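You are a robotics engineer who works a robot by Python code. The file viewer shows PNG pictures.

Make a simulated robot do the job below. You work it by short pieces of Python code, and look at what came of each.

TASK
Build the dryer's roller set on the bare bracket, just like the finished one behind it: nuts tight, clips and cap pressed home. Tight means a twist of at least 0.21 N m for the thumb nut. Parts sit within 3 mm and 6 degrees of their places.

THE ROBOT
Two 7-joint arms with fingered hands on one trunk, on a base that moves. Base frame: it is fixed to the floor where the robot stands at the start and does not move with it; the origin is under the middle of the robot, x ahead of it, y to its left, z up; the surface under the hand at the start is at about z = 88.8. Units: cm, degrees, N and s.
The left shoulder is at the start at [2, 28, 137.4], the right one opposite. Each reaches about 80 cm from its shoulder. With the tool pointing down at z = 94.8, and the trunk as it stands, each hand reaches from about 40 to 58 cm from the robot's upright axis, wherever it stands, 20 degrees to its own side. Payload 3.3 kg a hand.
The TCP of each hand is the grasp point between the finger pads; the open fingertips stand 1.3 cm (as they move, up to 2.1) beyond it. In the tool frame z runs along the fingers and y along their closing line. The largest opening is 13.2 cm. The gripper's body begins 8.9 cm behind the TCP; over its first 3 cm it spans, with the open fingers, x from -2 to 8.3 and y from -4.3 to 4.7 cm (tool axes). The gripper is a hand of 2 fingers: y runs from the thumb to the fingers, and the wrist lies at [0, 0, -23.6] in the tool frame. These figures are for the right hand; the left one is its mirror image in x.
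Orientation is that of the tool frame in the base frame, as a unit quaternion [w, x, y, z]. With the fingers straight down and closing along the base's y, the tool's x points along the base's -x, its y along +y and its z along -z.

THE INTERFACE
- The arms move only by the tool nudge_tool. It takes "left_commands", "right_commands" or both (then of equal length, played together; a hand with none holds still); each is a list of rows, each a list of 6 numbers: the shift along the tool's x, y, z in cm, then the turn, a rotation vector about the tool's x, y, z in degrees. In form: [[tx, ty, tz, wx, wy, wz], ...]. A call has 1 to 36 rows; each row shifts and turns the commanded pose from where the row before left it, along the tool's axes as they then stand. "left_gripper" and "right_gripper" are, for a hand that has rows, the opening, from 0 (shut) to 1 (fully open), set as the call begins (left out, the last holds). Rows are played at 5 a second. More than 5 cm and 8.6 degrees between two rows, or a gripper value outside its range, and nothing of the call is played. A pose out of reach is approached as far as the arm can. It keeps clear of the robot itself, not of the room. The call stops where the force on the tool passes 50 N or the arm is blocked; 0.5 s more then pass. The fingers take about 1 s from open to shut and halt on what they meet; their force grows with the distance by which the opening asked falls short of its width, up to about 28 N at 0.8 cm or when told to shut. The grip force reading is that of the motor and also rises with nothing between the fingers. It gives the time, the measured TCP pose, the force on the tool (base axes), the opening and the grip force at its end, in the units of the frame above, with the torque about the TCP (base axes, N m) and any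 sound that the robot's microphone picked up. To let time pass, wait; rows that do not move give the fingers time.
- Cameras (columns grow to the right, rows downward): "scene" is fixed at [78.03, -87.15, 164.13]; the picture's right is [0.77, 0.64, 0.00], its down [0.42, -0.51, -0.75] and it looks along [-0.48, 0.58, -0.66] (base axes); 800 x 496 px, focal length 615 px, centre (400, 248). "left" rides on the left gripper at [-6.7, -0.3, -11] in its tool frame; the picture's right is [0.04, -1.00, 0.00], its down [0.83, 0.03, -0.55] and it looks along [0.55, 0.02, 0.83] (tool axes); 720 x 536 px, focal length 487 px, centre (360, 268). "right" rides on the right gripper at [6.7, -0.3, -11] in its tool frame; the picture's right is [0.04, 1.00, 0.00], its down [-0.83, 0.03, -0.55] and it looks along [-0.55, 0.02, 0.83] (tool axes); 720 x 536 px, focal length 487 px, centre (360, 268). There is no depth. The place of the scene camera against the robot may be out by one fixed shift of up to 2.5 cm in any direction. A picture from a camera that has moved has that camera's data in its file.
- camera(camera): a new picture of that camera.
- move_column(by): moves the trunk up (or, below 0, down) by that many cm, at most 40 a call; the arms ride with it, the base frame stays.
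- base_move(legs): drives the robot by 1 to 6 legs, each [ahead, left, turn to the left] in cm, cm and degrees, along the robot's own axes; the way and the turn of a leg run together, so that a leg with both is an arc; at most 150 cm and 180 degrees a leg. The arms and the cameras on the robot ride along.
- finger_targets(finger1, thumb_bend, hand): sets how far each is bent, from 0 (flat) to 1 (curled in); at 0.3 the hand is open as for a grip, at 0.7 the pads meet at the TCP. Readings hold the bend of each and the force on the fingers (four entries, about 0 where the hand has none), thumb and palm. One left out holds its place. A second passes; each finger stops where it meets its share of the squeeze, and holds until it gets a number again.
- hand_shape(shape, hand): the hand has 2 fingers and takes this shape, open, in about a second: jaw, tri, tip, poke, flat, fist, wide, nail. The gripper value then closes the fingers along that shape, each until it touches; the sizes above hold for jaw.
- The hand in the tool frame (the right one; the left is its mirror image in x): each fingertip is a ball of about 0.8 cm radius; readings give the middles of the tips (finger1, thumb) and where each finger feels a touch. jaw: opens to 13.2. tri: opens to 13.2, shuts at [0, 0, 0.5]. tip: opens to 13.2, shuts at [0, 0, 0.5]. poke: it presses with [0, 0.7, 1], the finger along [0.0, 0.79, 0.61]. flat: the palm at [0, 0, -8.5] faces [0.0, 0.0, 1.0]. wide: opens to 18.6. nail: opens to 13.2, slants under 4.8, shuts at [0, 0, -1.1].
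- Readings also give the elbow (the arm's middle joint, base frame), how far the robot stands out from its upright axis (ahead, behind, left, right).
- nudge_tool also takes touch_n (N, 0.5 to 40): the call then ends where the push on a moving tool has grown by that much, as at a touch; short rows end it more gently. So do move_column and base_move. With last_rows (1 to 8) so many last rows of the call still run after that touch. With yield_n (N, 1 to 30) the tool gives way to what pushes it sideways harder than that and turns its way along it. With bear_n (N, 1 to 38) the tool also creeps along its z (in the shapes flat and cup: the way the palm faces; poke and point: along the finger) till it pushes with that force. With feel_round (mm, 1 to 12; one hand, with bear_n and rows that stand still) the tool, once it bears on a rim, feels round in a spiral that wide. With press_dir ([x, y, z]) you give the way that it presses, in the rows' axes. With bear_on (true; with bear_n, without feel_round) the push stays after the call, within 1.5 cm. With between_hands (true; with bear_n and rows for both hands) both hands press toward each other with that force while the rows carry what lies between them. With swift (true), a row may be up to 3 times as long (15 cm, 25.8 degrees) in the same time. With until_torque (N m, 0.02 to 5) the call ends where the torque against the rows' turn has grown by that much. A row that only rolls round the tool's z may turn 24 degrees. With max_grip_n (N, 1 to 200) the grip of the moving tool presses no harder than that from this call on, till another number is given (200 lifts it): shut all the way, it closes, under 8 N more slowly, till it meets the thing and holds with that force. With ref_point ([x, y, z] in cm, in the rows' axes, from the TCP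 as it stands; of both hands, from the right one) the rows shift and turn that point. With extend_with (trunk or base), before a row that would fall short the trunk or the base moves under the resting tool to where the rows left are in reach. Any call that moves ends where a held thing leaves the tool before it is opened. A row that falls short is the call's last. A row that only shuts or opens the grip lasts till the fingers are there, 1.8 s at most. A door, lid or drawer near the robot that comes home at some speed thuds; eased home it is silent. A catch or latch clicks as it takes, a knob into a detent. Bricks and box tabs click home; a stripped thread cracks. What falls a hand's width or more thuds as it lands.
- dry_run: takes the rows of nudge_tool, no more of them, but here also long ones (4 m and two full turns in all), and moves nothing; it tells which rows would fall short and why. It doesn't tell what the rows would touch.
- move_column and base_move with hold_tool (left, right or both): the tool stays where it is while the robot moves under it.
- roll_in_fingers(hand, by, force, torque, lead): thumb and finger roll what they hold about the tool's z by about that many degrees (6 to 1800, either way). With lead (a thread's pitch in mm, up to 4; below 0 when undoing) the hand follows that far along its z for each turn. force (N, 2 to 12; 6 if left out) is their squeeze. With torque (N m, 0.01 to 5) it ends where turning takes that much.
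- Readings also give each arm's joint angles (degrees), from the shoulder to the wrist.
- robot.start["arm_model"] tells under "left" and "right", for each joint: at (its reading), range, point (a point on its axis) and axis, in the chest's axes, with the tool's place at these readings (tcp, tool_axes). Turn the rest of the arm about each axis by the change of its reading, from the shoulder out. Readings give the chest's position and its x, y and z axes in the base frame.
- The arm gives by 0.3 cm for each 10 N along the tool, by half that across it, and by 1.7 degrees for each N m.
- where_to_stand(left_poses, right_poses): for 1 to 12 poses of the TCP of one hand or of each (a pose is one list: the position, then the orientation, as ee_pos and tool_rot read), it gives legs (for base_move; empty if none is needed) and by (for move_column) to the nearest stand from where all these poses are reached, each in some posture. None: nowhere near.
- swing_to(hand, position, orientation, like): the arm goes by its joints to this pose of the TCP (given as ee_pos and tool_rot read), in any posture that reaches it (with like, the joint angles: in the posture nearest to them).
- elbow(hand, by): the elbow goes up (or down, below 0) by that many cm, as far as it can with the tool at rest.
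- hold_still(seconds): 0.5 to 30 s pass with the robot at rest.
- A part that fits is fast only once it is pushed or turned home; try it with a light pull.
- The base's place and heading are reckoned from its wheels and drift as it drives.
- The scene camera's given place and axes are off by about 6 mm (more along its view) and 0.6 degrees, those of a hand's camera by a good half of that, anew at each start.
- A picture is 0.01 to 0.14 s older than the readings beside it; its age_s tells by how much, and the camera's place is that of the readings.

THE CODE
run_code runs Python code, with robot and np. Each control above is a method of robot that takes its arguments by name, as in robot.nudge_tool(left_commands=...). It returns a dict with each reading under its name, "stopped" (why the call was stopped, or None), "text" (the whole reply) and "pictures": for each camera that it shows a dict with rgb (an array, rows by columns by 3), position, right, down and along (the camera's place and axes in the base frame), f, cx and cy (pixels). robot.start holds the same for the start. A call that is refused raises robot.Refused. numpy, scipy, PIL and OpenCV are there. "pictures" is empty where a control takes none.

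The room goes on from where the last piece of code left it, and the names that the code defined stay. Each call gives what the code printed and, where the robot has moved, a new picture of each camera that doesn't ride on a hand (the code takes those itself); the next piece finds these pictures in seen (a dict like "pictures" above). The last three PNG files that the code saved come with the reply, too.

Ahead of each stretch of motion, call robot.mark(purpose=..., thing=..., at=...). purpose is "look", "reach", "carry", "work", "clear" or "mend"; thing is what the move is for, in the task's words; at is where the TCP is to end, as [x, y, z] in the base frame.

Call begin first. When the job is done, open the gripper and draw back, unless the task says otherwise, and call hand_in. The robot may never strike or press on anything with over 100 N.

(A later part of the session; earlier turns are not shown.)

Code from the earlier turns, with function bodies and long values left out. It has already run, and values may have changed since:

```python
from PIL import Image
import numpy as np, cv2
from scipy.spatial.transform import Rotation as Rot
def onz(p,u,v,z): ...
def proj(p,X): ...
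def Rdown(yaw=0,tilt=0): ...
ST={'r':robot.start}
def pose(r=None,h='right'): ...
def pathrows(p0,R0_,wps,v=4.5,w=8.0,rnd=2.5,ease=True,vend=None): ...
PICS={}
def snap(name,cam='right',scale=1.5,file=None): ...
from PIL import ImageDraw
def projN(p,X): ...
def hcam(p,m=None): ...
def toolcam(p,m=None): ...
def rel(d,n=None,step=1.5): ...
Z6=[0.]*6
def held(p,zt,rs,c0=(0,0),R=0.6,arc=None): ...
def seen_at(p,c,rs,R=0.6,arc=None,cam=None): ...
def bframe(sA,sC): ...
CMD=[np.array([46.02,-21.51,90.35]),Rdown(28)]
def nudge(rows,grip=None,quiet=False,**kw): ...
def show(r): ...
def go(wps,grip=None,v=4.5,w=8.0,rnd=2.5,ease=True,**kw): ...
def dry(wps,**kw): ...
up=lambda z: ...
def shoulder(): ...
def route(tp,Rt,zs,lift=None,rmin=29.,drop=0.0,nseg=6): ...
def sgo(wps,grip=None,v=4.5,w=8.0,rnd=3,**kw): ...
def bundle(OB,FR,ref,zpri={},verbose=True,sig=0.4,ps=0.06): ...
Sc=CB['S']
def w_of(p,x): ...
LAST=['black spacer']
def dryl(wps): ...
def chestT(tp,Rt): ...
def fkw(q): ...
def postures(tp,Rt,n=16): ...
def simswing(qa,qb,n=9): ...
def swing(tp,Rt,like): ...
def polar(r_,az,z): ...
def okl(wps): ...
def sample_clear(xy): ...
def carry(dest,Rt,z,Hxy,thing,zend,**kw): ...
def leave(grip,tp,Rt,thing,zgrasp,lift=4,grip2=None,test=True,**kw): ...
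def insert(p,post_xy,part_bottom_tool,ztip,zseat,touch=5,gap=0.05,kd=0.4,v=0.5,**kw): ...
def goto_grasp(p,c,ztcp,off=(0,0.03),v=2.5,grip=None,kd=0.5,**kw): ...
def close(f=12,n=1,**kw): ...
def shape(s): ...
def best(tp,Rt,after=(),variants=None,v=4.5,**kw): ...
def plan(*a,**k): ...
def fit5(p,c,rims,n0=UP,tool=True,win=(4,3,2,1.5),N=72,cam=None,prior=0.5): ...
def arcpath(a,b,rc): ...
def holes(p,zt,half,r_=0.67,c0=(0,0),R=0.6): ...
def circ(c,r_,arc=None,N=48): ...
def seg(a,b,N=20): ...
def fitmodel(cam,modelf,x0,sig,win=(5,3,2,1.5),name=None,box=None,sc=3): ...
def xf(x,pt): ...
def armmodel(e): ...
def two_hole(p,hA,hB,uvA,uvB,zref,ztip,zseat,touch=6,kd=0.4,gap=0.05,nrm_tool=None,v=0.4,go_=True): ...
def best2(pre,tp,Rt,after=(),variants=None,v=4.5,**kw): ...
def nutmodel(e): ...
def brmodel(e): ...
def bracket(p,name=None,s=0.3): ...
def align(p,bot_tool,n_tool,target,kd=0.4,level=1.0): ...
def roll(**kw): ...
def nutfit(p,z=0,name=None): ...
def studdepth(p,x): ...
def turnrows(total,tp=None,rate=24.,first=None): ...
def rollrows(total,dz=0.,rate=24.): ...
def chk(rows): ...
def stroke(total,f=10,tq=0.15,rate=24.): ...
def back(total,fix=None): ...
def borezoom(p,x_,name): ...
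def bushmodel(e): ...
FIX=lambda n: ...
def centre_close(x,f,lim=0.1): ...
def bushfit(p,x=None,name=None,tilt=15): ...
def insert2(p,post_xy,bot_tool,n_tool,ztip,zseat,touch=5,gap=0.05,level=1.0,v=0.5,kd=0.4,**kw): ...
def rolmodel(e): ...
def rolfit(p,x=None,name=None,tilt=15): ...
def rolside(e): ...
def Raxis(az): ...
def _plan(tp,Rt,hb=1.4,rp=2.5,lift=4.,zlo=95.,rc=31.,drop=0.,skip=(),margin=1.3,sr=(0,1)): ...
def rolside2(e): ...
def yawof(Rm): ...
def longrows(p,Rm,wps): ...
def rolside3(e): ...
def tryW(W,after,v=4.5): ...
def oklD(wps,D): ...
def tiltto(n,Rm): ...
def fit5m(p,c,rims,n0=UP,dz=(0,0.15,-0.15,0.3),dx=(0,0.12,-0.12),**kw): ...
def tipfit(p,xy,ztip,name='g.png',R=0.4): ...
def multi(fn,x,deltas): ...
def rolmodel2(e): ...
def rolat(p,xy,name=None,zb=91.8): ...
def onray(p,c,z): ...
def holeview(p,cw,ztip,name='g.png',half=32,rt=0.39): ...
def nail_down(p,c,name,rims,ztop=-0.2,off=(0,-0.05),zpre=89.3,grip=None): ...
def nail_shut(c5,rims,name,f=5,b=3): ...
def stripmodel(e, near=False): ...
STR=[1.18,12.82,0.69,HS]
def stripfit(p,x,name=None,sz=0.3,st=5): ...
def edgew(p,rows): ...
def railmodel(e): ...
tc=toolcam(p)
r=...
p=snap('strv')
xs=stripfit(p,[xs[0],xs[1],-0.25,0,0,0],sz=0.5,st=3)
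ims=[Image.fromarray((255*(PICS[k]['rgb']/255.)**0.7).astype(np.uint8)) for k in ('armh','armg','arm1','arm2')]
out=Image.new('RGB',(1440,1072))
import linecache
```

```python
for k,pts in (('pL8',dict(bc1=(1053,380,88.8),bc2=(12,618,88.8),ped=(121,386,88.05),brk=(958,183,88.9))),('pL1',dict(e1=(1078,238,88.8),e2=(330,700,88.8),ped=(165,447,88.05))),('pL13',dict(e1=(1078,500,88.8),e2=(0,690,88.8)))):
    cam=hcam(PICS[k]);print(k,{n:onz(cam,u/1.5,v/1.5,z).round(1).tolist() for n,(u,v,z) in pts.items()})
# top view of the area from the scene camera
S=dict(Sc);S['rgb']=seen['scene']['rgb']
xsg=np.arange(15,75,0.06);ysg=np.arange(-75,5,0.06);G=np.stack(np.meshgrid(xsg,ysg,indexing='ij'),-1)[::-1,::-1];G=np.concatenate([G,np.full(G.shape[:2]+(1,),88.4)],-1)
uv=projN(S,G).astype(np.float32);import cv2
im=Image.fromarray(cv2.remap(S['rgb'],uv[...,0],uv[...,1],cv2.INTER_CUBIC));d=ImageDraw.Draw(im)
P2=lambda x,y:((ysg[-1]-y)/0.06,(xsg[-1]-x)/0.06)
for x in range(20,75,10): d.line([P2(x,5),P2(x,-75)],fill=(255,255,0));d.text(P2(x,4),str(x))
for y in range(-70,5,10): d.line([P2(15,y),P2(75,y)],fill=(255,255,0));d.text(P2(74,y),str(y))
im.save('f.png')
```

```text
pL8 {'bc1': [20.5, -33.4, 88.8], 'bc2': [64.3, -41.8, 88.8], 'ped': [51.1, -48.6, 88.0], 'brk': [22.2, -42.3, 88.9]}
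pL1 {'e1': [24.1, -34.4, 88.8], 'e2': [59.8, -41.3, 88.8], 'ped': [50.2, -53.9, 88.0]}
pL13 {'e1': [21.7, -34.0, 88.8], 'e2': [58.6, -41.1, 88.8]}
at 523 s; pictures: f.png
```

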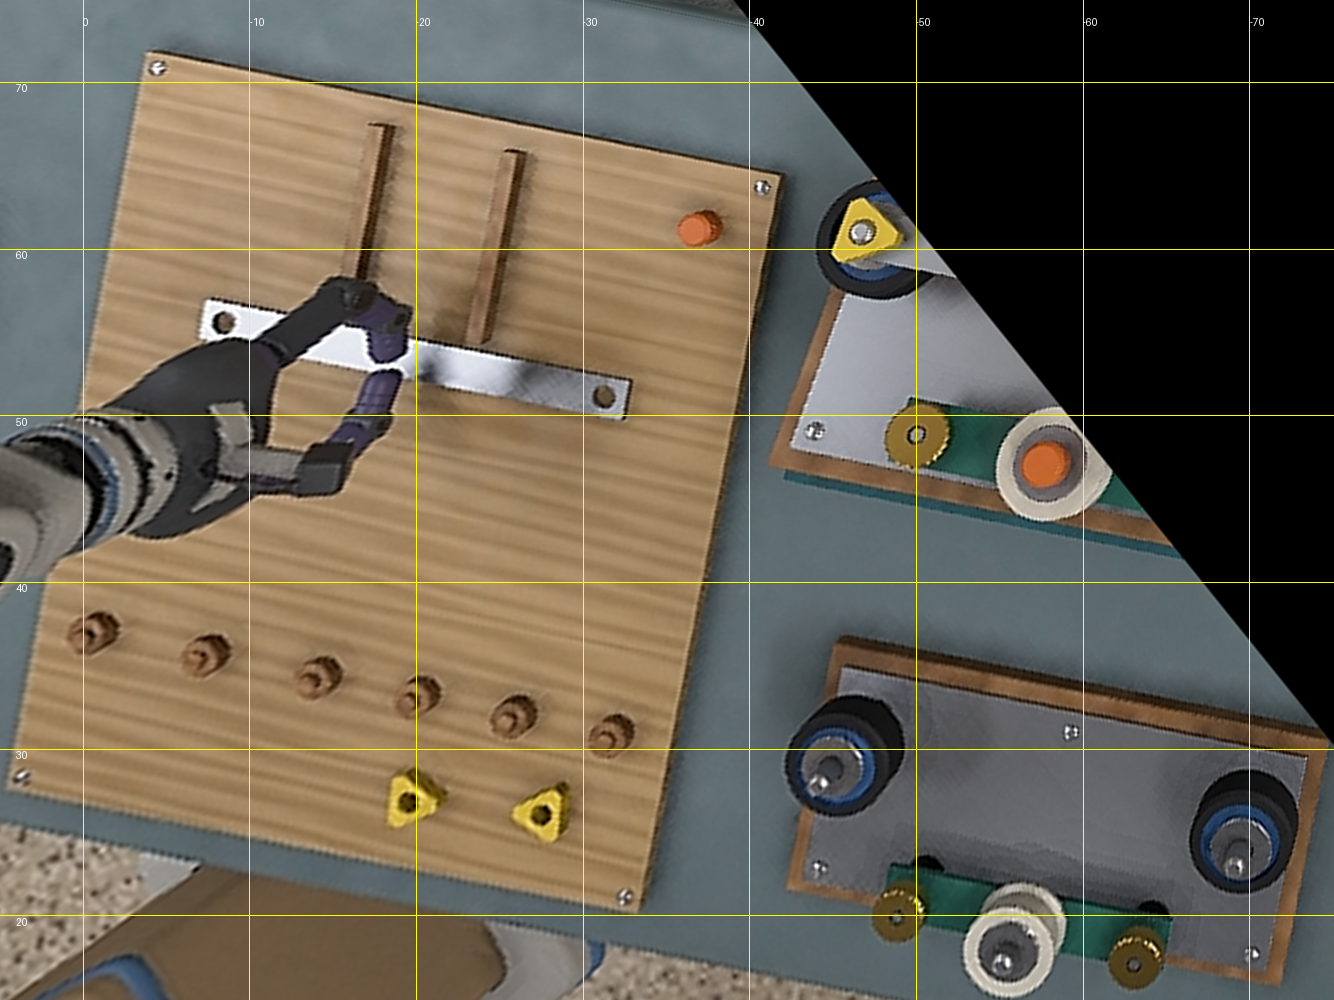

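```python
p=PICS['strv']
xs=multi(lambda x:fitmodel(toolcam(p),stripmodel,[*x[:6],*STR],[.6,.8,.1,.3,.3,3]+[.001]*4,win=(10,6,4,3,2,1.5)),[-0.1,0.05,0.88,0,0,0],[(a,b,0,0,0,t_) for a in(0,.3,-.3) for b in(0,.15) for t_ in(0,1,-1)])
robot.mark(purpose='mend',thing='steel strip',at=[53.5,-20.25,88.4])
d=[float(xs[0]+0.05),float(xs[1]+0.1)]
r=nudge([[d[0]/2,d[1]/2,0,0,0,0],[d[0]/2,d[1]/2,0.1,0,0,0],[0,0,0.2,0,0,0],[0,0,0.25,0,0,0]],grip=0.225)
print(r['right_fingertips'])
r=nudge([[0,0,0.25,0,0,0],[0,0,0.2,0,0,0]]+[[0,0,0.12,0,0,0]]*6,touch_n=3)
r=nudge([Z6]*2,bear_n=4)
r=nudge([Z6]*2,grip=0,max_grip_n=4.5,bear_n=4);print(r['right_fingertips'],r['right_finger forces'])
p=snap('strg3',scale=0);xs=stripfit(p,[-0.1,-0.12,-0.55,0,0,0],sz=0.3,st=1)
```

```text
model [-0.25  0.02  0.85  0.    0.04 -0.06  1.18 12.82  0.69 11.52] inliers 0.74
t 524.2 stop None p [ 53.48 -20.21  89.34] yaw 79.0 zax [0.003, 0.003] F [-0.2, -0.3, 0.5] M [0.0, 0.0, -0.01] w 2.71 g 0.0 q [81, 57, -120, 95, -53, -8, -14]
   dev [-0.   -0.07  0.1 ]
[[0.03, 2.32, -1.06], [0.02, -2.34, -1.06]]
t 526.1 stop stopped in row 7 (right hand): the force on the tool changed by as much as was asked; the commanded pose now lies on the row's line, as far along as the tool got p [ 53.58 -20.05  88.46] yaw 79.0 zax [0.003, 0.003] F [-0.6, 0.1, -0.9] M [-0.03, -0.01, 0.01] w 2.76 g 0.1 q [80, 56, -120, 94, -52, -8, -14]
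   >> stopped in row 7 (right hand): the force on the tool changed by as much as was asked; the commanded pose now lies on the row's line, as far along as the tool got
   dev [0.1  0.1  0.36]
t 526.6 stop None p [ 53.6  -20.06  88.41] yaw 79.0 zax [0.005, 0.004] F [-0.8, -0.8, 3.9] M [0.04, 0.0, 0.01] w 2.82 g 0.1 q [80, 56, -120, 93, -51, -8, -15]
   dev [ 0.02 -0.01 -0.05]
t 527.5 stop None p [ 53.5  -20.12  88.47] yaw 79.0 zax [0.003, 0.003] F [-0.9, 0.3, 2.2] M [-0.01, 0.03, 0.01] w 2.12 g 4.2 q [80, 56, -120, 93, -51, -8, -15]
   dev [-0.1  -0.06  0.06]
[[-0.01, 1.73, -1.21], [0.0, -1.84, -1.18]] [2.8, 0.0, 0.0, 0.0, 1.9, 0.0]
  model [ 0.09 -0.06 -0.55  0.04  0.13 -0.22  1.18 12.82  0.69 11.52] inliers 0.78
at 528 s; pictures: scene
```

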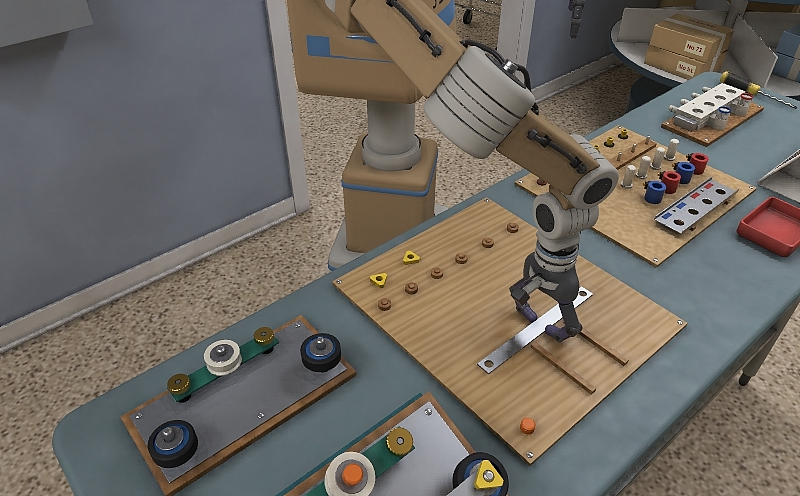

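```python
Rt=Rdown(79);z=CMD[0][2];tp=np.array([43.2,-39.95,z])
robot.mark(purpose='mend',thing='steel strip',at=[float(a) for a in tp])
W=[([48.2,-20.6,z],Rt),(tp,Rt)]
rows=pathrows(CMD[0],CMD[1],W,v=2.0,rnd=2.5);chk(rows)
r=nudge(rows,bear_n=4);print(r['right_fingertips'],r['right_finger forces'])
p=snap('strw')
```

```text
t 531.0 stop None p [ 43.26 -39.77  88.37] yaw 79.0 zax [0.005, 0.004] F [-0.3, 1.9, 4.2] M [-0.04, 0.0, 0.04] w 2.02 g 4.9 q [72, 93, -124, 106, -38, -11, -44]
   dev [ 0.06  0.18 -0.1 ]
[[-0.03, 1.71, -1.15], [-0.01, -1.9, -1.26]] [4.1, 0.0, 0.1, 0.0, 4.9, 0.0]
at 531 s; pictures: scene, strw.png
```

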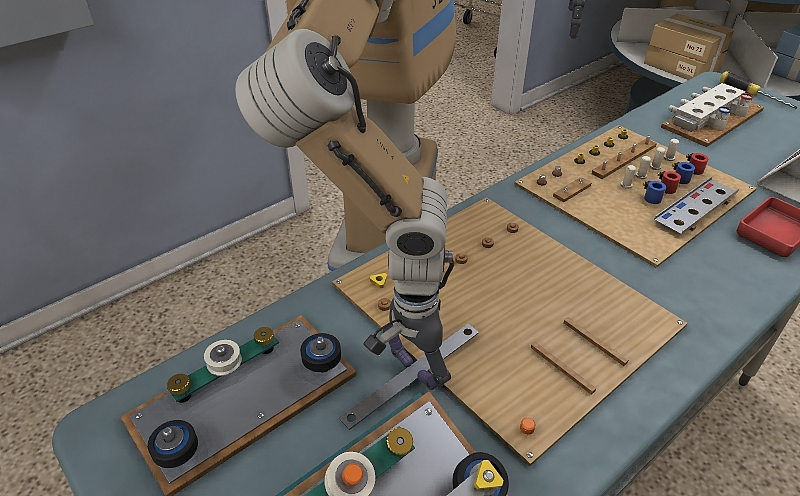

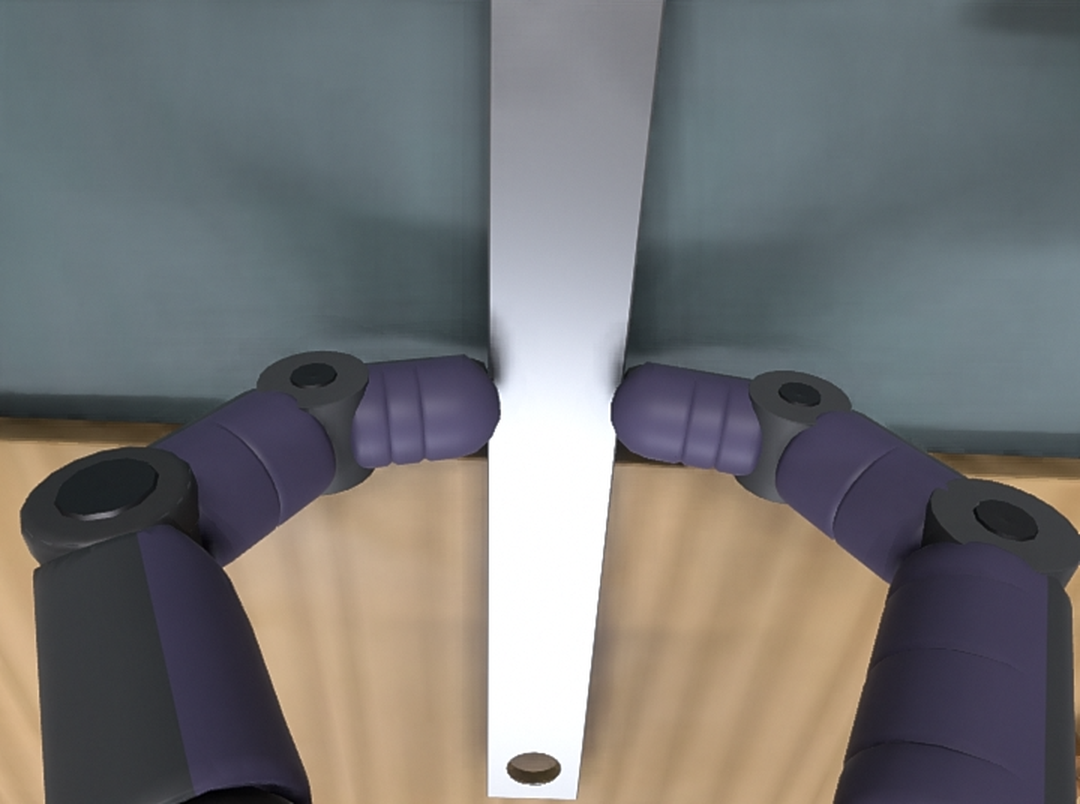

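```python
xs=stripfit(p,[0,-0.08,-0.3,0,-4,0],sz=0.5,st=5,name='f.png');tc=toolcam(p)
print('centre',w_of(p,xs[:3]),'near end',w_of(p,xf(xs,[12.82,0,0.3])),'at edge',w_of(p,xf(xs,[-1.9,0,0.3])))
for uv in((20,438),(450,458),(650,463),(1070,476)): print(onz(tc,uv[0]/1.5,uv[1]/1.5,-0.3))
```

```text
model [ 0.04 -0.08 -0.38 -0.03 -3.22 -0.08  1.18 12.82  0.69 11.52] inliers 0.78
  model [ 0.04 -0.08 -0.38  0.01 -3.19 -0.08  1.18 12.82  0.69 11.52] inliers 0.78
centre [ 43.33 -39.83  88.75] near end [ 40.94 -52.38  87.66] at edge [ 43.69 -37.94  88.56]
[ -1.84 -10.21  -0.3 ]
[-1.95 -2.03 -0.3 ]
[-1.9   1.85 -0.3 ]
[-1.86 10.08 -0.3 ]
at 531 s; pictures: f.png
```

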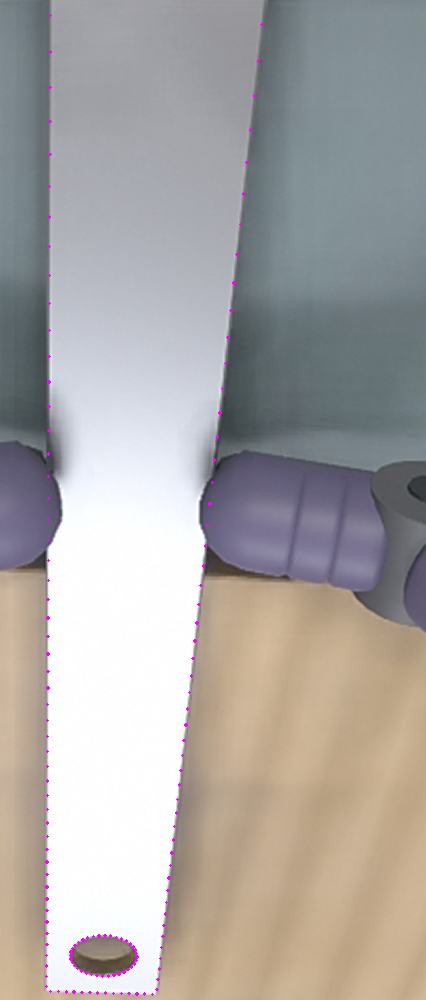

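```python
robot.mark(purpose='mend',thing='steel strip',at=[43.3,-39.8,87.6])
r=nudge([[0,0,-0.08,0,0,0]],grip=0.245);print(r['right_fingertips'])
r=nudge([[0.05,0,0.25,0,0,0],[0,0,0.2,0,0,0]]+[[0,0,0.12,0,0,0]]*5,touch_n=2.5);print(r['right_fingertips'])
p=snap('strx');xs=stripfit(p,[0,-0.08,-1.05,0,-3.2,0],sz=0.5,st=3)
```

```text
t 532.2 stop None p [ 43.17 -39.97  88.5 ] yaw 79.0 zax [0.003, 0.003] F [0.0, -0.3, -0.7] M [-0.04, 0.02, -0.02] w 3.13 g 0.0 q [72, 94, -124, 106, -38, -11, -45]
   dev [-0.09 -0.2   0.05]
[[-0.02, 2.37, -1.14], [-0.02, -2.54, -1.11]]
t 533.9 stop stopped in row 6 (right hand): the force on the tool changed by as much as was asked; the commanded pose now lies on the row's line, as far along as the tool got p [ 43.25 -39.97  87.93] yaw 79.0 zax [0.003, 0.003] F [0.5, -0.9, 1.6] M [-0.01, 0.04, 0.02] w 3.14 g 0.0 q [70, 92, -124, 104, -36, -11, -44]
   >> stopped in row 6 (right hand): the force on the tool changed by as much as was asked; the commanded pose now lies on the row's line, as far along as the tool got
   dev [ 0.02 -0.1   0.52]
[[-0.02, 2.37, -1.14], [-0.02, -2.54, -1.11]]
  model [-0.05 -0.1  -1.11  0.32 -3.31 -0.    1.18 12.82  0.69 11.52] inliers 0.60
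at 534 s; pictures: scene, strx.png
```

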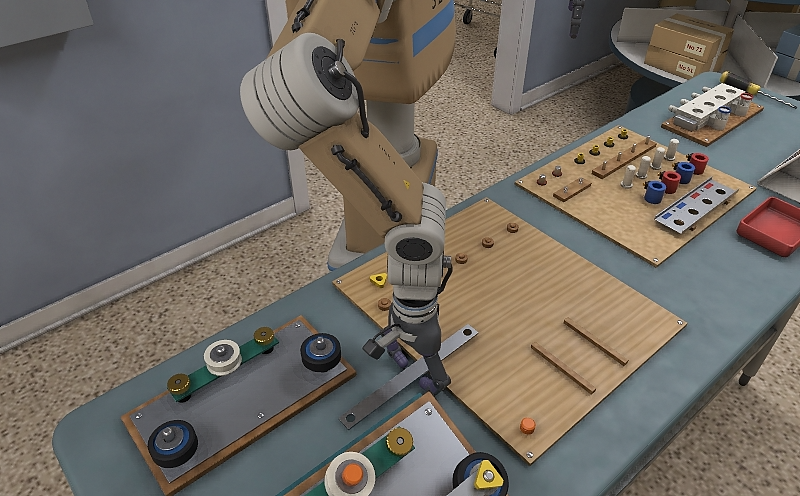

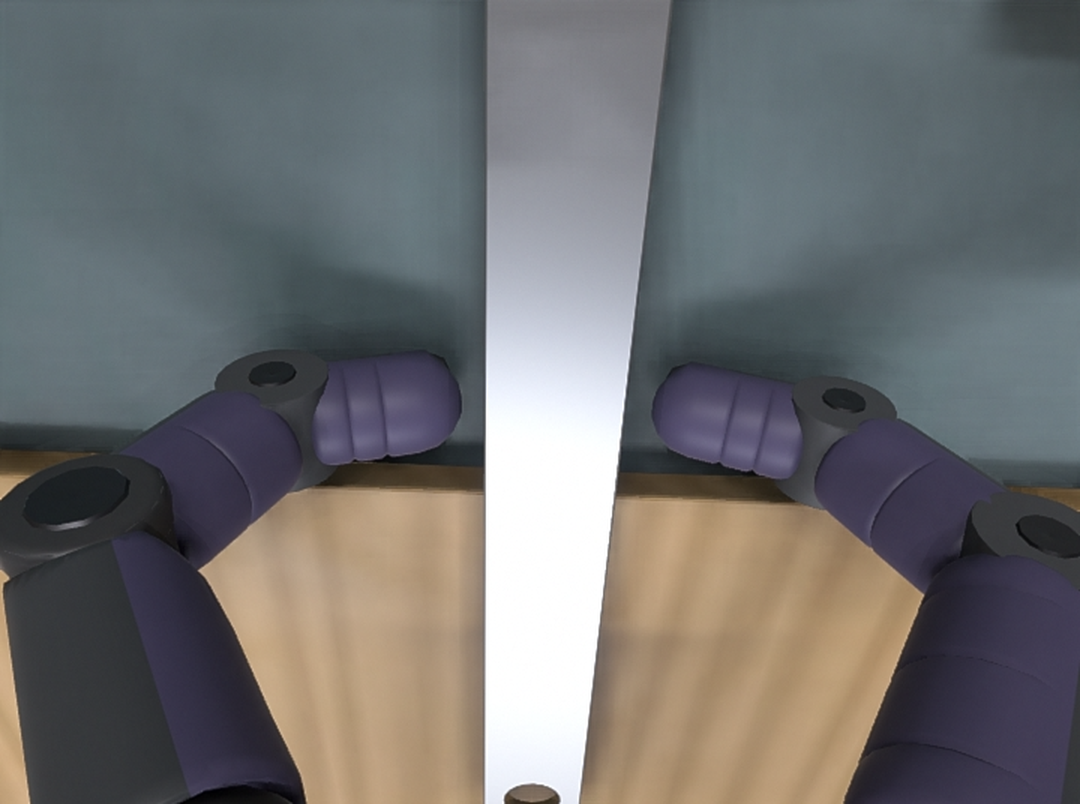

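```python
r=nudge([Z6]*3,grip=0,max_grip_n=14);print(r['right_fingertips'],r['right_finger forces'])
if r['right_grasp_force']<10: r=nudge([Z6]*3);print(r['right_fingertips'],r['right_finger forces'])
p=snap('stry',scale=0);xs=stripfit(p,xs,sz=0.5,st=3)
robot.mark(purpose='carry',thing='steel strip',at=[30.5,-59.3,93.5]);LAST[0]='steel strip'
r=nudge([[0,0,-0.25,0,0,0],[0,0,-0.5,0,0,0],[0,0,-0.7,0,0,0],[0,0,-0.55,0,0,0]]);print(r['right_fingertips'],r['right_finger forces'])
p=snap('strz');xs=stripfit(p,xs,sz=0.5,st=5)
```

```text
t 535.0 stop None p [ 43.25 -40.08  87.62] yaw 79.0 zax [0.003, 0.003] F [0.8, 0.5, 0.1] M [0.02, -0.01, -0.02] w 2.09 g 14.0 q [70, 92, -125, 104, -36, -11, -44]
   dev [ 0.   -0.11 -0.31]
[[0.08, 1.62, -1.2], [0.02, -1.91, -1.23]] [7.9, 0.1, 0.0, 0.0, 7.9, 0.1]
  model [-0.06 -0.22 -1.18  0.11 -3.15  0.15  1.18 12.82  0.69 11.52] inliers 0.58
t 536.3 stop None p [ 43.35 -39.91  89.6 ] yaw 79.0 zax [0.005, 0.004] F [0.1, 0.0, -1.1] M [0.03, -0.01, 0.0] w 1.84 g 14.5 q [72, 96, -121, 108, -42, -12, -45]
   dev [ 0.11  0.09 -0.25]
[[-0.03, 1.56, -1.11], [0.06, -1.94, -1.2]] [11.6, 0.1, 0.0, 0.0, 11.6, 0.0]
  model [ 0.22 -0.18 -1.06  0.21 -6.23  0.01  1.18 12.82  0.69 11.52] inliers 0.47
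at 536 s; pictures: scene, strz.png
```

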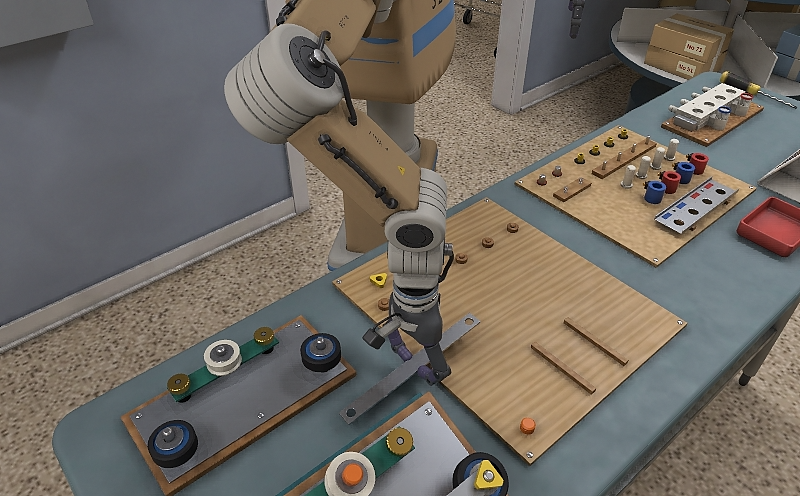

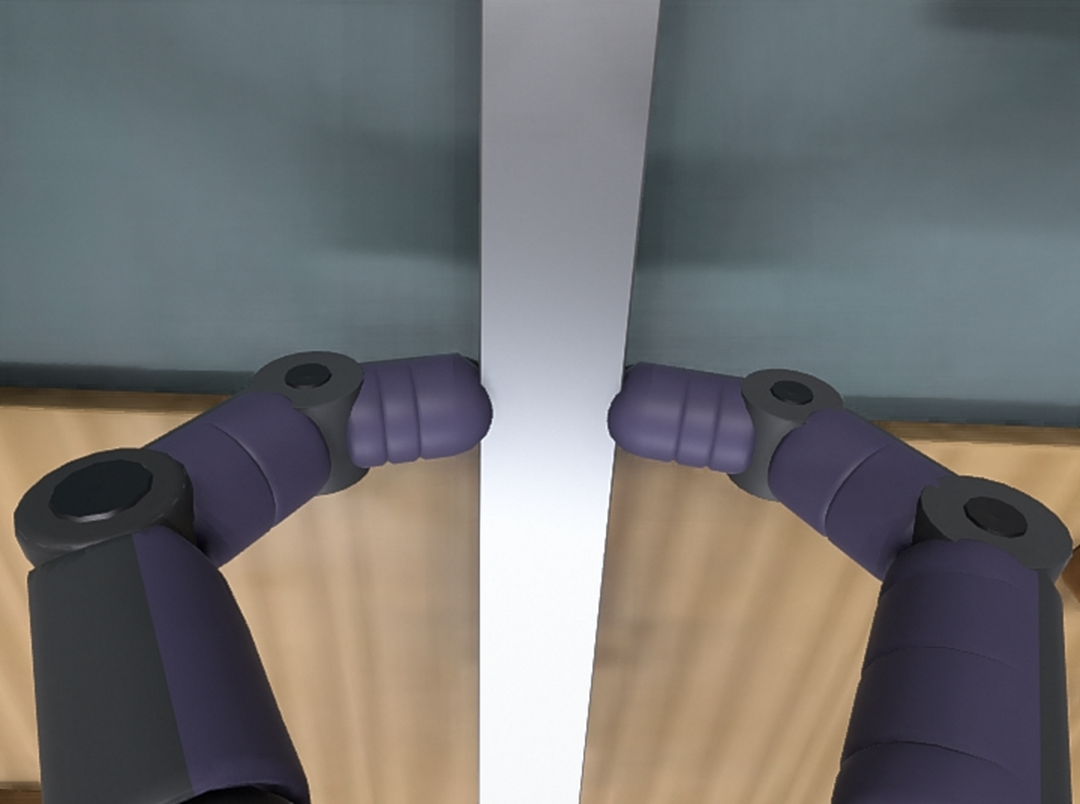

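```python
import inspect
p=snap('s0')
r=robot.camera(camera='scene')
from PIL import Image
Image.fromarray(r['pictures']['scene']['rgb']).save('sc0.png')
print(ST['r']['text'][:1500])
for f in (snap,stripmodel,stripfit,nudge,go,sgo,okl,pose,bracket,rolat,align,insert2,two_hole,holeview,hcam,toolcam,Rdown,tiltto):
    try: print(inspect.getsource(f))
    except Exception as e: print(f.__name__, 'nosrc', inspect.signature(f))
```

```text
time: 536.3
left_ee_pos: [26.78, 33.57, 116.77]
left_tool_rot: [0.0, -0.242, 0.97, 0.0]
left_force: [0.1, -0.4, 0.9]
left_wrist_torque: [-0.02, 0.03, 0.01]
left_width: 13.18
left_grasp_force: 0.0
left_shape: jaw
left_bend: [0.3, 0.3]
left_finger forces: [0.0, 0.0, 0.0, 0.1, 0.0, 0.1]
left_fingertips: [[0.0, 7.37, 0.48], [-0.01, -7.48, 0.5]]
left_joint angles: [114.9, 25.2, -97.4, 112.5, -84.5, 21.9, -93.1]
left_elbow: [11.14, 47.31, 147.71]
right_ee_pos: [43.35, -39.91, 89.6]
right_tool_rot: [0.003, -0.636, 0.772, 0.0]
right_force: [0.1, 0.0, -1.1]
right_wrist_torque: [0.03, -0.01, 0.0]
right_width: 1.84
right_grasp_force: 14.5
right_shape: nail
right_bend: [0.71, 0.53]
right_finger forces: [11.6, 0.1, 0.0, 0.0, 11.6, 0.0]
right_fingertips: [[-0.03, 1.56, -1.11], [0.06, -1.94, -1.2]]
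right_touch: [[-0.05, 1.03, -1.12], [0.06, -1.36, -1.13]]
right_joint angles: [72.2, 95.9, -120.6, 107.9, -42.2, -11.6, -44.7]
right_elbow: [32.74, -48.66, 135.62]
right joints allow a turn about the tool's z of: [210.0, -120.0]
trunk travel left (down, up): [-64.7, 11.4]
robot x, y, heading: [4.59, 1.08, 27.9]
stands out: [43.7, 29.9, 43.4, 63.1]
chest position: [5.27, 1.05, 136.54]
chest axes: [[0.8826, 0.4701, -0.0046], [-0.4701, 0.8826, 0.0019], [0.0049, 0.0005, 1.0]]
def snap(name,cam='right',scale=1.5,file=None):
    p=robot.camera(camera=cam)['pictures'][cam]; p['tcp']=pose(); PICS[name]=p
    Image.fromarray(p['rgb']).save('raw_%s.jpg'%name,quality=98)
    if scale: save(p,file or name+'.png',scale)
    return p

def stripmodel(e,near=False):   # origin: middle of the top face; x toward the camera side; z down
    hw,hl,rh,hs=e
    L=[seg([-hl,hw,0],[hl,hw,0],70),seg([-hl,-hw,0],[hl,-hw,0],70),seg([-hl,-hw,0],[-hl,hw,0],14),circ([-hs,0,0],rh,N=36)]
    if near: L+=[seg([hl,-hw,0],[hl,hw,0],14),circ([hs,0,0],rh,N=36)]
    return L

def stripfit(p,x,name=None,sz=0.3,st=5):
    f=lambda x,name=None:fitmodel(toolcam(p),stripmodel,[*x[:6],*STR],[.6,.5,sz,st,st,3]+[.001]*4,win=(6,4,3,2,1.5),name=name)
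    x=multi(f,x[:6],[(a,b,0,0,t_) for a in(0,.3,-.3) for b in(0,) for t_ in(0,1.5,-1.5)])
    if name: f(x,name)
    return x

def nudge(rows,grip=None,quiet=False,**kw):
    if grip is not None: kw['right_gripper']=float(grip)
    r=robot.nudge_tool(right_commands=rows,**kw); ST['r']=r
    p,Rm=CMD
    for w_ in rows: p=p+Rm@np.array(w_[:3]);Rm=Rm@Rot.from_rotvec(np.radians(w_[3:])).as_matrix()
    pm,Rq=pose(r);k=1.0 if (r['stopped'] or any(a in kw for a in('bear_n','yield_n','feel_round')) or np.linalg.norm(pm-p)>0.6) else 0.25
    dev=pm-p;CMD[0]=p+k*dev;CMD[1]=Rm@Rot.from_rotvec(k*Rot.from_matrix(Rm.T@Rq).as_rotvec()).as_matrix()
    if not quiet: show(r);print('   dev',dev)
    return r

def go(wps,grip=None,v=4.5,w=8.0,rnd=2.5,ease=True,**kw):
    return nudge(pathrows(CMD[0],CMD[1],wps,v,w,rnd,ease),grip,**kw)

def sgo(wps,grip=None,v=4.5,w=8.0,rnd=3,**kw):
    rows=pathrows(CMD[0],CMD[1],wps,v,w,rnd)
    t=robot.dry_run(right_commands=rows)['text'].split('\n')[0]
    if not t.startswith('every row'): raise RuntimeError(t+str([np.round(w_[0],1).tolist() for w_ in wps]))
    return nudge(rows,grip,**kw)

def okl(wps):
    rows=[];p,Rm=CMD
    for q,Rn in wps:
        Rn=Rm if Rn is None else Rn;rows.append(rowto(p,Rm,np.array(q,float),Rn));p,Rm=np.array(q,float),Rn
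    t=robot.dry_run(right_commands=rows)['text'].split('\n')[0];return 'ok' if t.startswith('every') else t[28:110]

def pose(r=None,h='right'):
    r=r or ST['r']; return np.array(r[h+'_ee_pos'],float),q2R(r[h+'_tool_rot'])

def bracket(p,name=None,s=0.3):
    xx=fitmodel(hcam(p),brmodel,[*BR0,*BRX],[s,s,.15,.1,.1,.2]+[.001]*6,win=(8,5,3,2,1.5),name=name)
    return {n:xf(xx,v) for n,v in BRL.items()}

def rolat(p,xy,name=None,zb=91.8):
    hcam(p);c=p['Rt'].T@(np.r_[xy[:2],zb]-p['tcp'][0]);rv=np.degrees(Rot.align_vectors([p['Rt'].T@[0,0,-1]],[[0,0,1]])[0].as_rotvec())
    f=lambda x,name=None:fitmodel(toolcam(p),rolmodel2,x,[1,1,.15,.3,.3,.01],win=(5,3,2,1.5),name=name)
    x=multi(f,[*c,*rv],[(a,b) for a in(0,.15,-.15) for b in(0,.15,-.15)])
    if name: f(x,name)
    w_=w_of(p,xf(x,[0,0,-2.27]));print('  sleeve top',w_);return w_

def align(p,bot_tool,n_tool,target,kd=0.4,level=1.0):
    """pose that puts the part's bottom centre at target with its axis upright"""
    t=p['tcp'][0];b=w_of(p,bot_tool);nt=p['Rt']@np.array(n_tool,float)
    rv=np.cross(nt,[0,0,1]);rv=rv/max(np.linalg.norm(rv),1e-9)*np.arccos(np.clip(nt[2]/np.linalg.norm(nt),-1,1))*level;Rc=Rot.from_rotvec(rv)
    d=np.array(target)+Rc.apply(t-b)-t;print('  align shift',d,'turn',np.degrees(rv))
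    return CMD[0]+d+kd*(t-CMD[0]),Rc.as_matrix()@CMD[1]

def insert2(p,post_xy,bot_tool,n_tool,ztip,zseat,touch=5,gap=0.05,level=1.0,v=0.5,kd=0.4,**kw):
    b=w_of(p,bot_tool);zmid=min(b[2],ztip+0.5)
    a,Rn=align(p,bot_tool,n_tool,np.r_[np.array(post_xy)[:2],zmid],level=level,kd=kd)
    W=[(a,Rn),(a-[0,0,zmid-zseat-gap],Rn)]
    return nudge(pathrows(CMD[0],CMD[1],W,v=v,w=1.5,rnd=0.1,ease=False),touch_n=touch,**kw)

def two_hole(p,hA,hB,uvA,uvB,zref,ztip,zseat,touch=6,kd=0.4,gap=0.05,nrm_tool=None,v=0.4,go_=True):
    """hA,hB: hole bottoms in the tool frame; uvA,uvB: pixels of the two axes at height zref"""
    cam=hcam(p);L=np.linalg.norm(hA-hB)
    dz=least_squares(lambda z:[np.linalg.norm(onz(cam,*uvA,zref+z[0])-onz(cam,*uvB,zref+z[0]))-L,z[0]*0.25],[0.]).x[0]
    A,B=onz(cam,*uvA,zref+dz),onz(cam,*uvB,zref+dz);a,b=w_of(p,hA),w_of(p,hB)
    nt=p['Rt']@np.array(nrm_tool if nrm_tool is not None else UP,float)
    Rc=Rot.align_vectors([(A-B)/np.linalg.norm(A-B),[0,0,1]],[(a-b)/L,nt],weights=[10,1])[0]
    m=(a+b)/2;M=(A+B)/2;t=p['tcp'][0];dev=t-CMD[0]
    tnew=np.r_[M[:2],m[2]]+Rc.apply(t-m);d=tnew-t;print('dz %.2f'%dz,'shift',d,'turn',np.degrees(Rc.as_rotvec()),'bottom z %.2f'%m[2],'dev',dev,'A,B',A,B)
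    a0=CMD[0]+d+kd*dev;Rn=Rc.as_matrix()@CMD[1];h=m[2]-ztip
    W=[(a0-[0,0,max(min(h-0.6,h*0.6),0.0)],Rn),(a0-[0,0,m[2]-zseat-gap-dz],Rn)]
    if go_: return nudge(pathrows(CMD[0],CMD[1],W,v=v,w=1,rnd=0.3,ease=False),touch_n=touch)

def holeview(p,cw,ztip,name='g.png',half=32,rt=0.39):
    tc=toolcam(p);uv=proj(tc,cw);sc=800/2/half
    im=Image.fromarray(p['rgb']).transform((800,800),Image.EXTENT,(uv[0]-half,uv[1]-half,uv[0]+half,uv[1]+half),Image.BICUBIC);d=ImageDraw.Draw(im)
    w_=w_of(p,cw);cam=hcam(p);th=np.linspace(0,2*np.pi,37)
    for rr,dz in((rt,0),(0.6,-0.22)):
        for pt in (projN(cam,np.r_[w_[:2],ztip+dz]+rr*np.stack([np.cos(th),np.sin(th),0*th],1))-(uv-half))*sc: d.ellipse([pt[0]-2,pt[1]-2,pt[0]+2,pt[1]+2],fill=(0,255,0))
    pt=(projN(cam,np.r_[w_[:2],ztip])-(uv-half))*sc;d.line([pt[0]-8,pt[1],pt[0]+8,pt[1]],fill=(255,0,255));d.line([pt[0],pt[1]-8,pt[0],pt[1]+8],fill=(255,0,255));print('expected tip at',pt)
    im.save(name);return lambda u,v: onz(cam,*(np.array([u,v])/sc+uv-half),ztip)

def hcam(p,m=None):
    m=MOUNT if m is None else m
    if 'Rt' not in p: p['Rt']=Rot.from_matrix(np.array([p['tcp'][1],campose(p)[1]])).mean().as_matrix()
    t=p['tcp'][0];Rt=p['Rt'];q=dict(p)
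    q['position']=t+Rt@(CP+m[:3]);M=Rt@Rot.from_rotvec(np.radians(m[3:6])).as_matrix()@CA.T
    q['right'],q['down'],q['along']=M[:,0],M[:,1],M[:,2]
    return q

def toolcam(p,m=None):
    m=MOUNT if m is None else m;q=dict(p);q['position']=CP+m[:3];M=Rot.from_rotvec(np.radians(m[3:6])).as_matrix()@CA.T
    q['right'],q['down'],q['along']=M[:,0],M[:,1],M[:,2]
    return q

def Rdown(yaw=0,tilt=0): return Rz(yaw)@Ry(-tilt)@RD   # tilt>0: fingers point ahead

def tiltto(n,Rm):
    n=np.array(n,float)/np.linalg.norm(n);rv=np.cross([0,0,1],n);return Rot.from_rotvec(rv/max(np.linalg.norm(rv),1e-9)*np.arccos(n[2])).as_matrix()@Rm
at 536 s; pictures: s0.png, sc0.png
```

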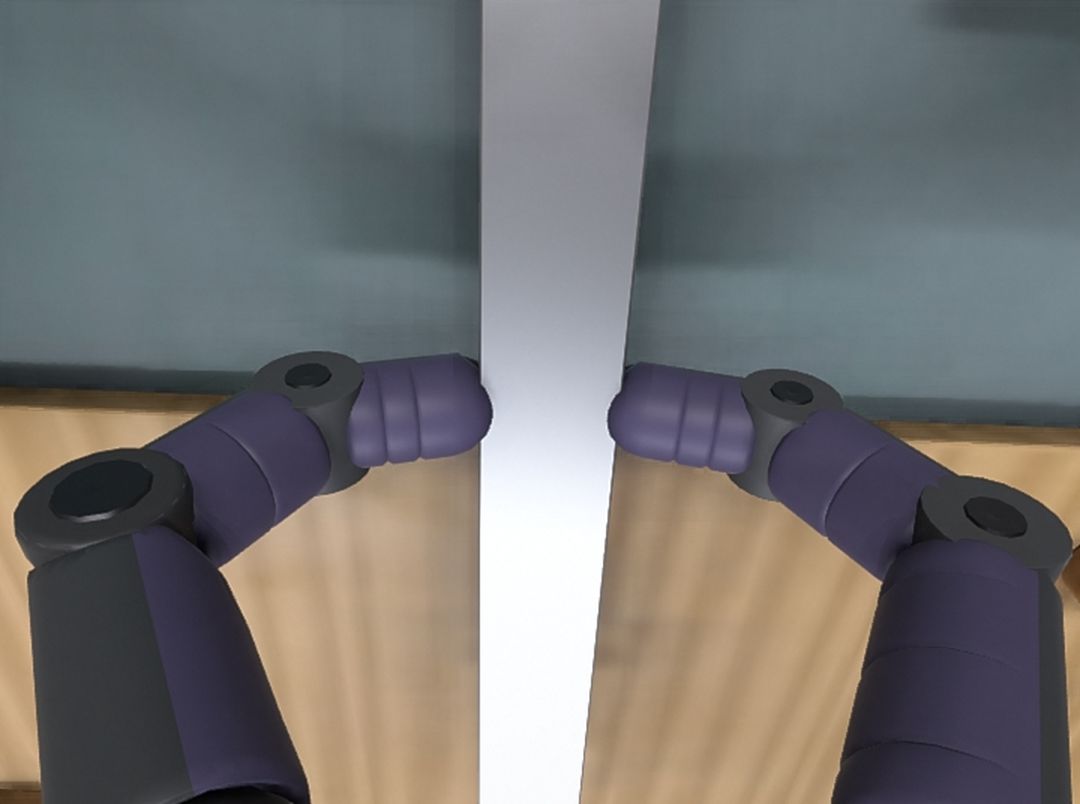

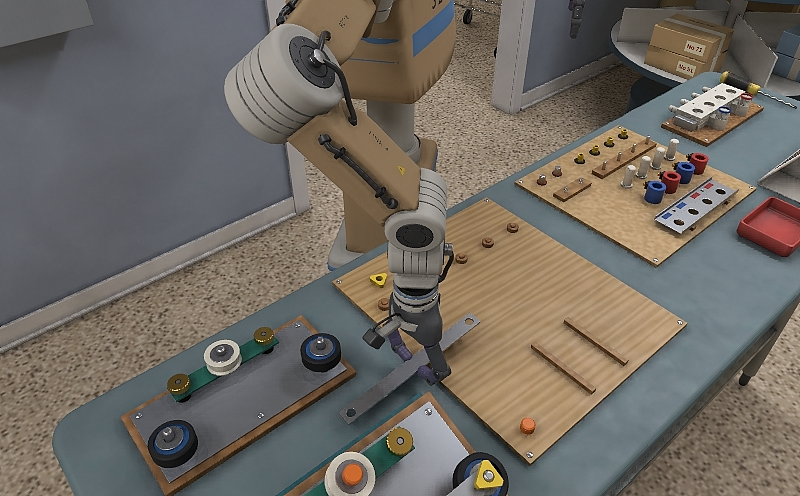

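```python
Sc['rgb']=r['pictures']['scene']['rgb']
print(xs)
x0=stripfit(PICS['s0'],xs,'f0.png',st=8)
print(x0)
im=Image.fromarray(Sc['rgb']).crop((320,290,500,440)).resize((1080,900),Image.BICUBIC);im.save('c.png')
```

```text
[ 0.22 -0.18 -1.06  0.21 -6.23  0.01  1.18 12.82  0.69 11.52]
  model [ 0.5  -0.18 -1.03  0.41 -6.29  0.03  1.18 12.82  0.69 11.52] inliers 0.46
  model [ 0.5  -0.18 -1.03  0.41 -6.3   0.03  1.18 12.82  0.69 11.52] inliers 0.46
[ 0.5  -0.18 -1.03  0.41 -6.29  0.03  1.18 12.82  0.69 11.52]
at 536 s; pictures: f0.png, c.png
```

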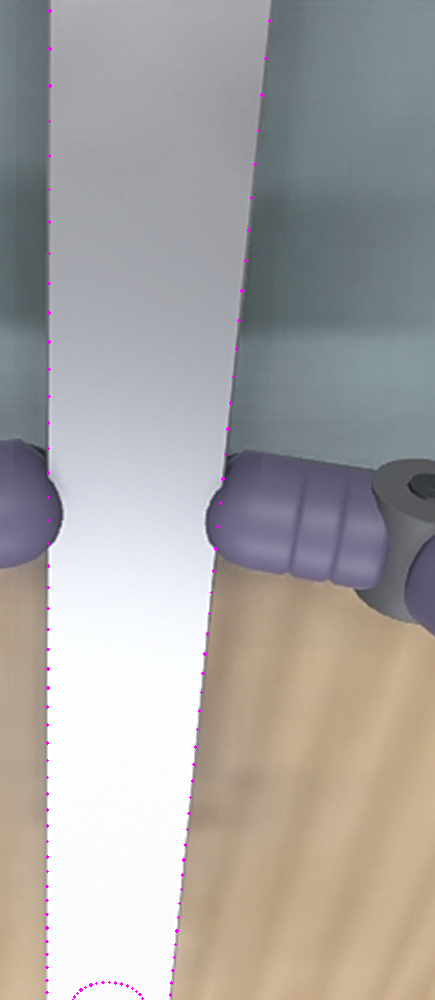

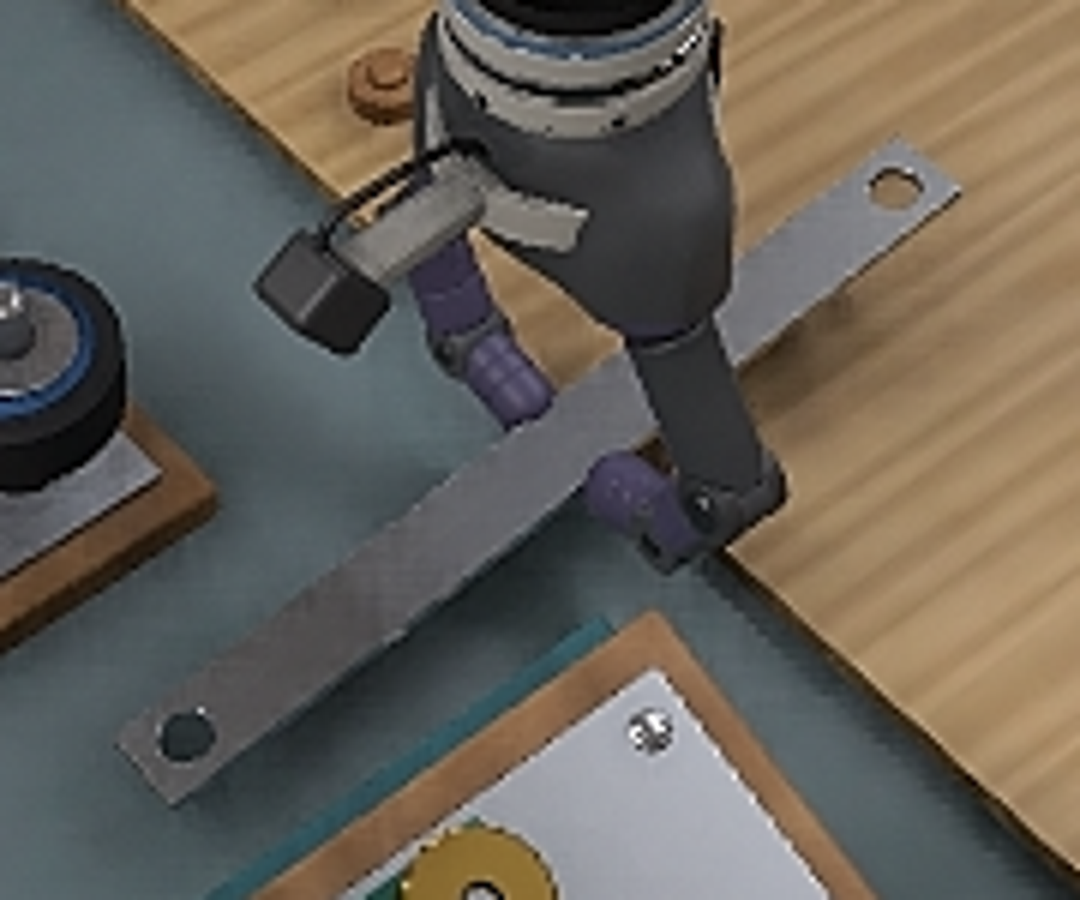

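```python
def sc_in_tool(t,Rt,rgb=None):
    q=dict(Sc)
    if rgb is not None: q['rgb']=rgb
    q['position']=Rt.T@(np.array(Sc['position'])-t)
    for k in('right','down','along'): q[k]=Rt.T@np.array(Sc[k])
    return q
p=PICS['s0'];hcam(p)
q=sc_in_tool(p['tcp'][0],p['Rt'])
for uv in [(320+895/6,290+187/6),(320+187/6,290+735/6)]:
    print([onz(Sc,*uv,z).round(2) for z in (89,90,91,92,93)])
f=lambda x,name=None:fitmodel(q,lambda e:stripmodel(e,True),[*x[:6],*STR],[1,1,.5,1,8,3]+[.001]*4,win=(5,3,2,1.5),name=name,box=(320,290,500,440))
xq=multi(f,[0,-.18,-1.05,.2,-6.3,0],[(a,b,0,0,t_) for a in(0,.4,-.4) for b in(0,.3,-.3) for t_ in(0,-2,2)])
f(xq,'f.png')
for s in(-1,1): print(w_of(p,xf(xq,[s*11.52,0,0])))
```

```text
[array([ 44.32, -26.41,  89.  ]), array([ 44.76, -27.2 ,  90.  ]), array([ 45.21, -28.  ,  91.  ]), array([ 45.65, -28.8 ,  92.  ]), array([ 46.1, -29.6,  93. ])]
[array([ 41.02, -51.16,  89.  ]), array([ 41.51, -51.62,  90.  ]), array([ 42.  , -52.09,  91.  ]), array([ 42.48, -52.56,  92.  ]), array([ 42.97, -53.02,  93.  ])]
  model [ 0.21 -0.21 -1.17 -0.1  -6.47  0.27  1.18 12.82  0.69 11.52] inliers 0.92
  model [ 0.24 -0.25 -1.22 -0.36 -6.33  0.18  1.18 12.82  0.69 11.52] inliers 0.91
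[ 45.75 -28.94  92.11]
[ 41.28 -51.39  89.42]
at 536 s; pictures: f.png
```

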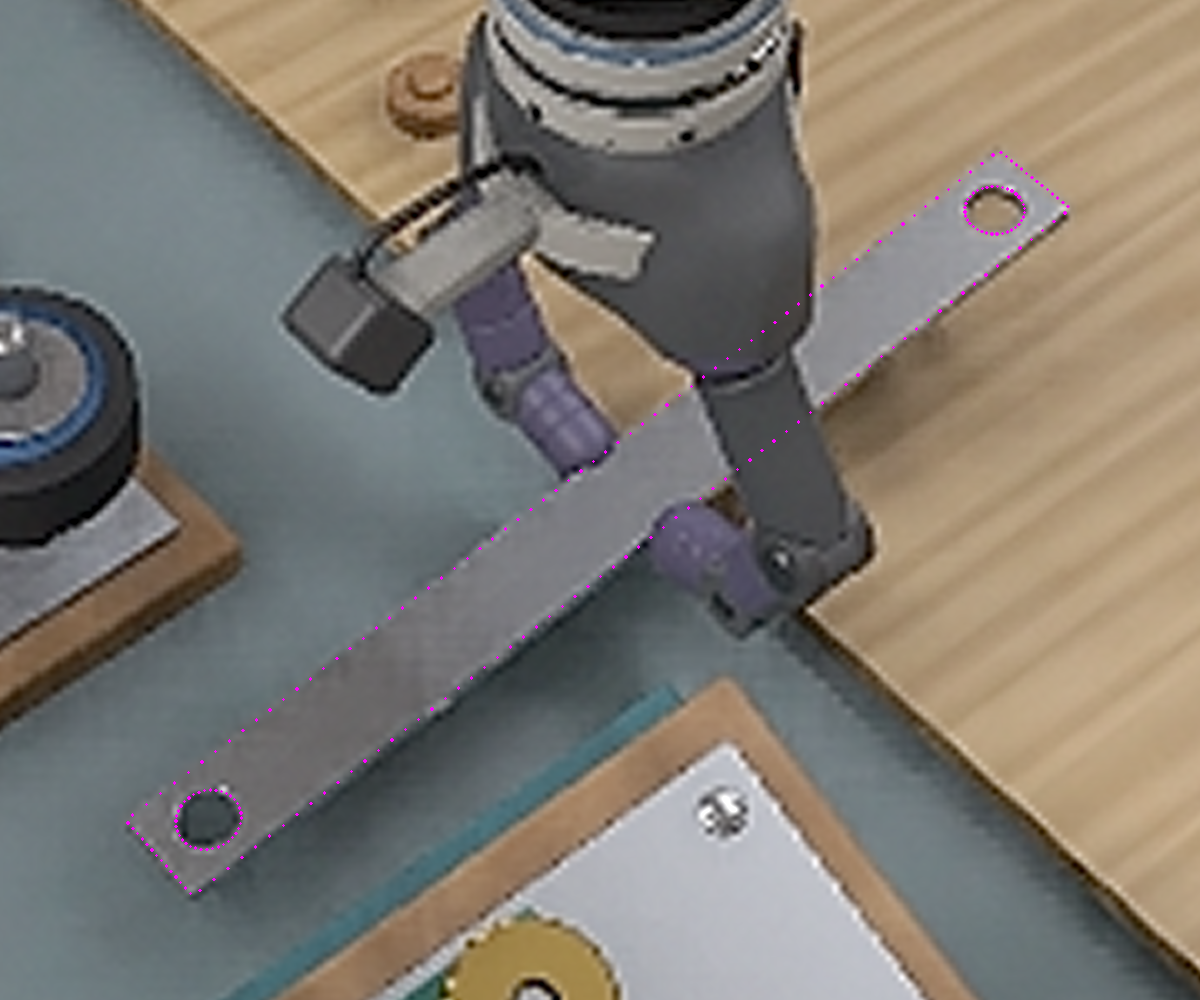

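```python
pL=np.array([32.75,-48.0]);pR=np.array([28.35,-70.6])
ims=[]
for xy in(pL,pR):
    uv=proj(Sc,np.r_[xy,94.8]);h=30
    im=Image.fromarray(Sc['rgb']).transform((720,720),Image.EXTENT,(uv[0]-h,uv[1]-h,uv[0]+h,uv[1]+h),Image.BICUBIC);d=ImageDraw.Draw(im)
    th=np.linspace(0,2*np.pi,37)
    for rr,z in((0.39,95.78),(0.6,95.56),(0.6,94.3),(1.8,94.3)):
        for pt in (projN(Sc,np.r_[xy,z]+rr*np.stack([np.cos(th),np.sin(th),0*th],1))-(uv-h))*12: d.ellipse([pt[0]-1.5,pt[1]-1.5,pt[0]+1.5,pt[1]+1.5],fill=(0,255,0))
    ims.append(np.array(im))
Image.fromarray(np.hstack(ims)).save('c.png')
Rl=Rdown(78.95)@Rot.from_rotvec([0,np.radians(6.3),0]).as_matrix()
print(okl([((43.35,-39.91,97),Rl),((37,-49.5,97.3),Rl),((30.5,-59.3,96.5),Rl),((30.5,-59.3,93.3),Rl)]))
```

```text
ok
at 536 s; pictures: scene, c.png
```

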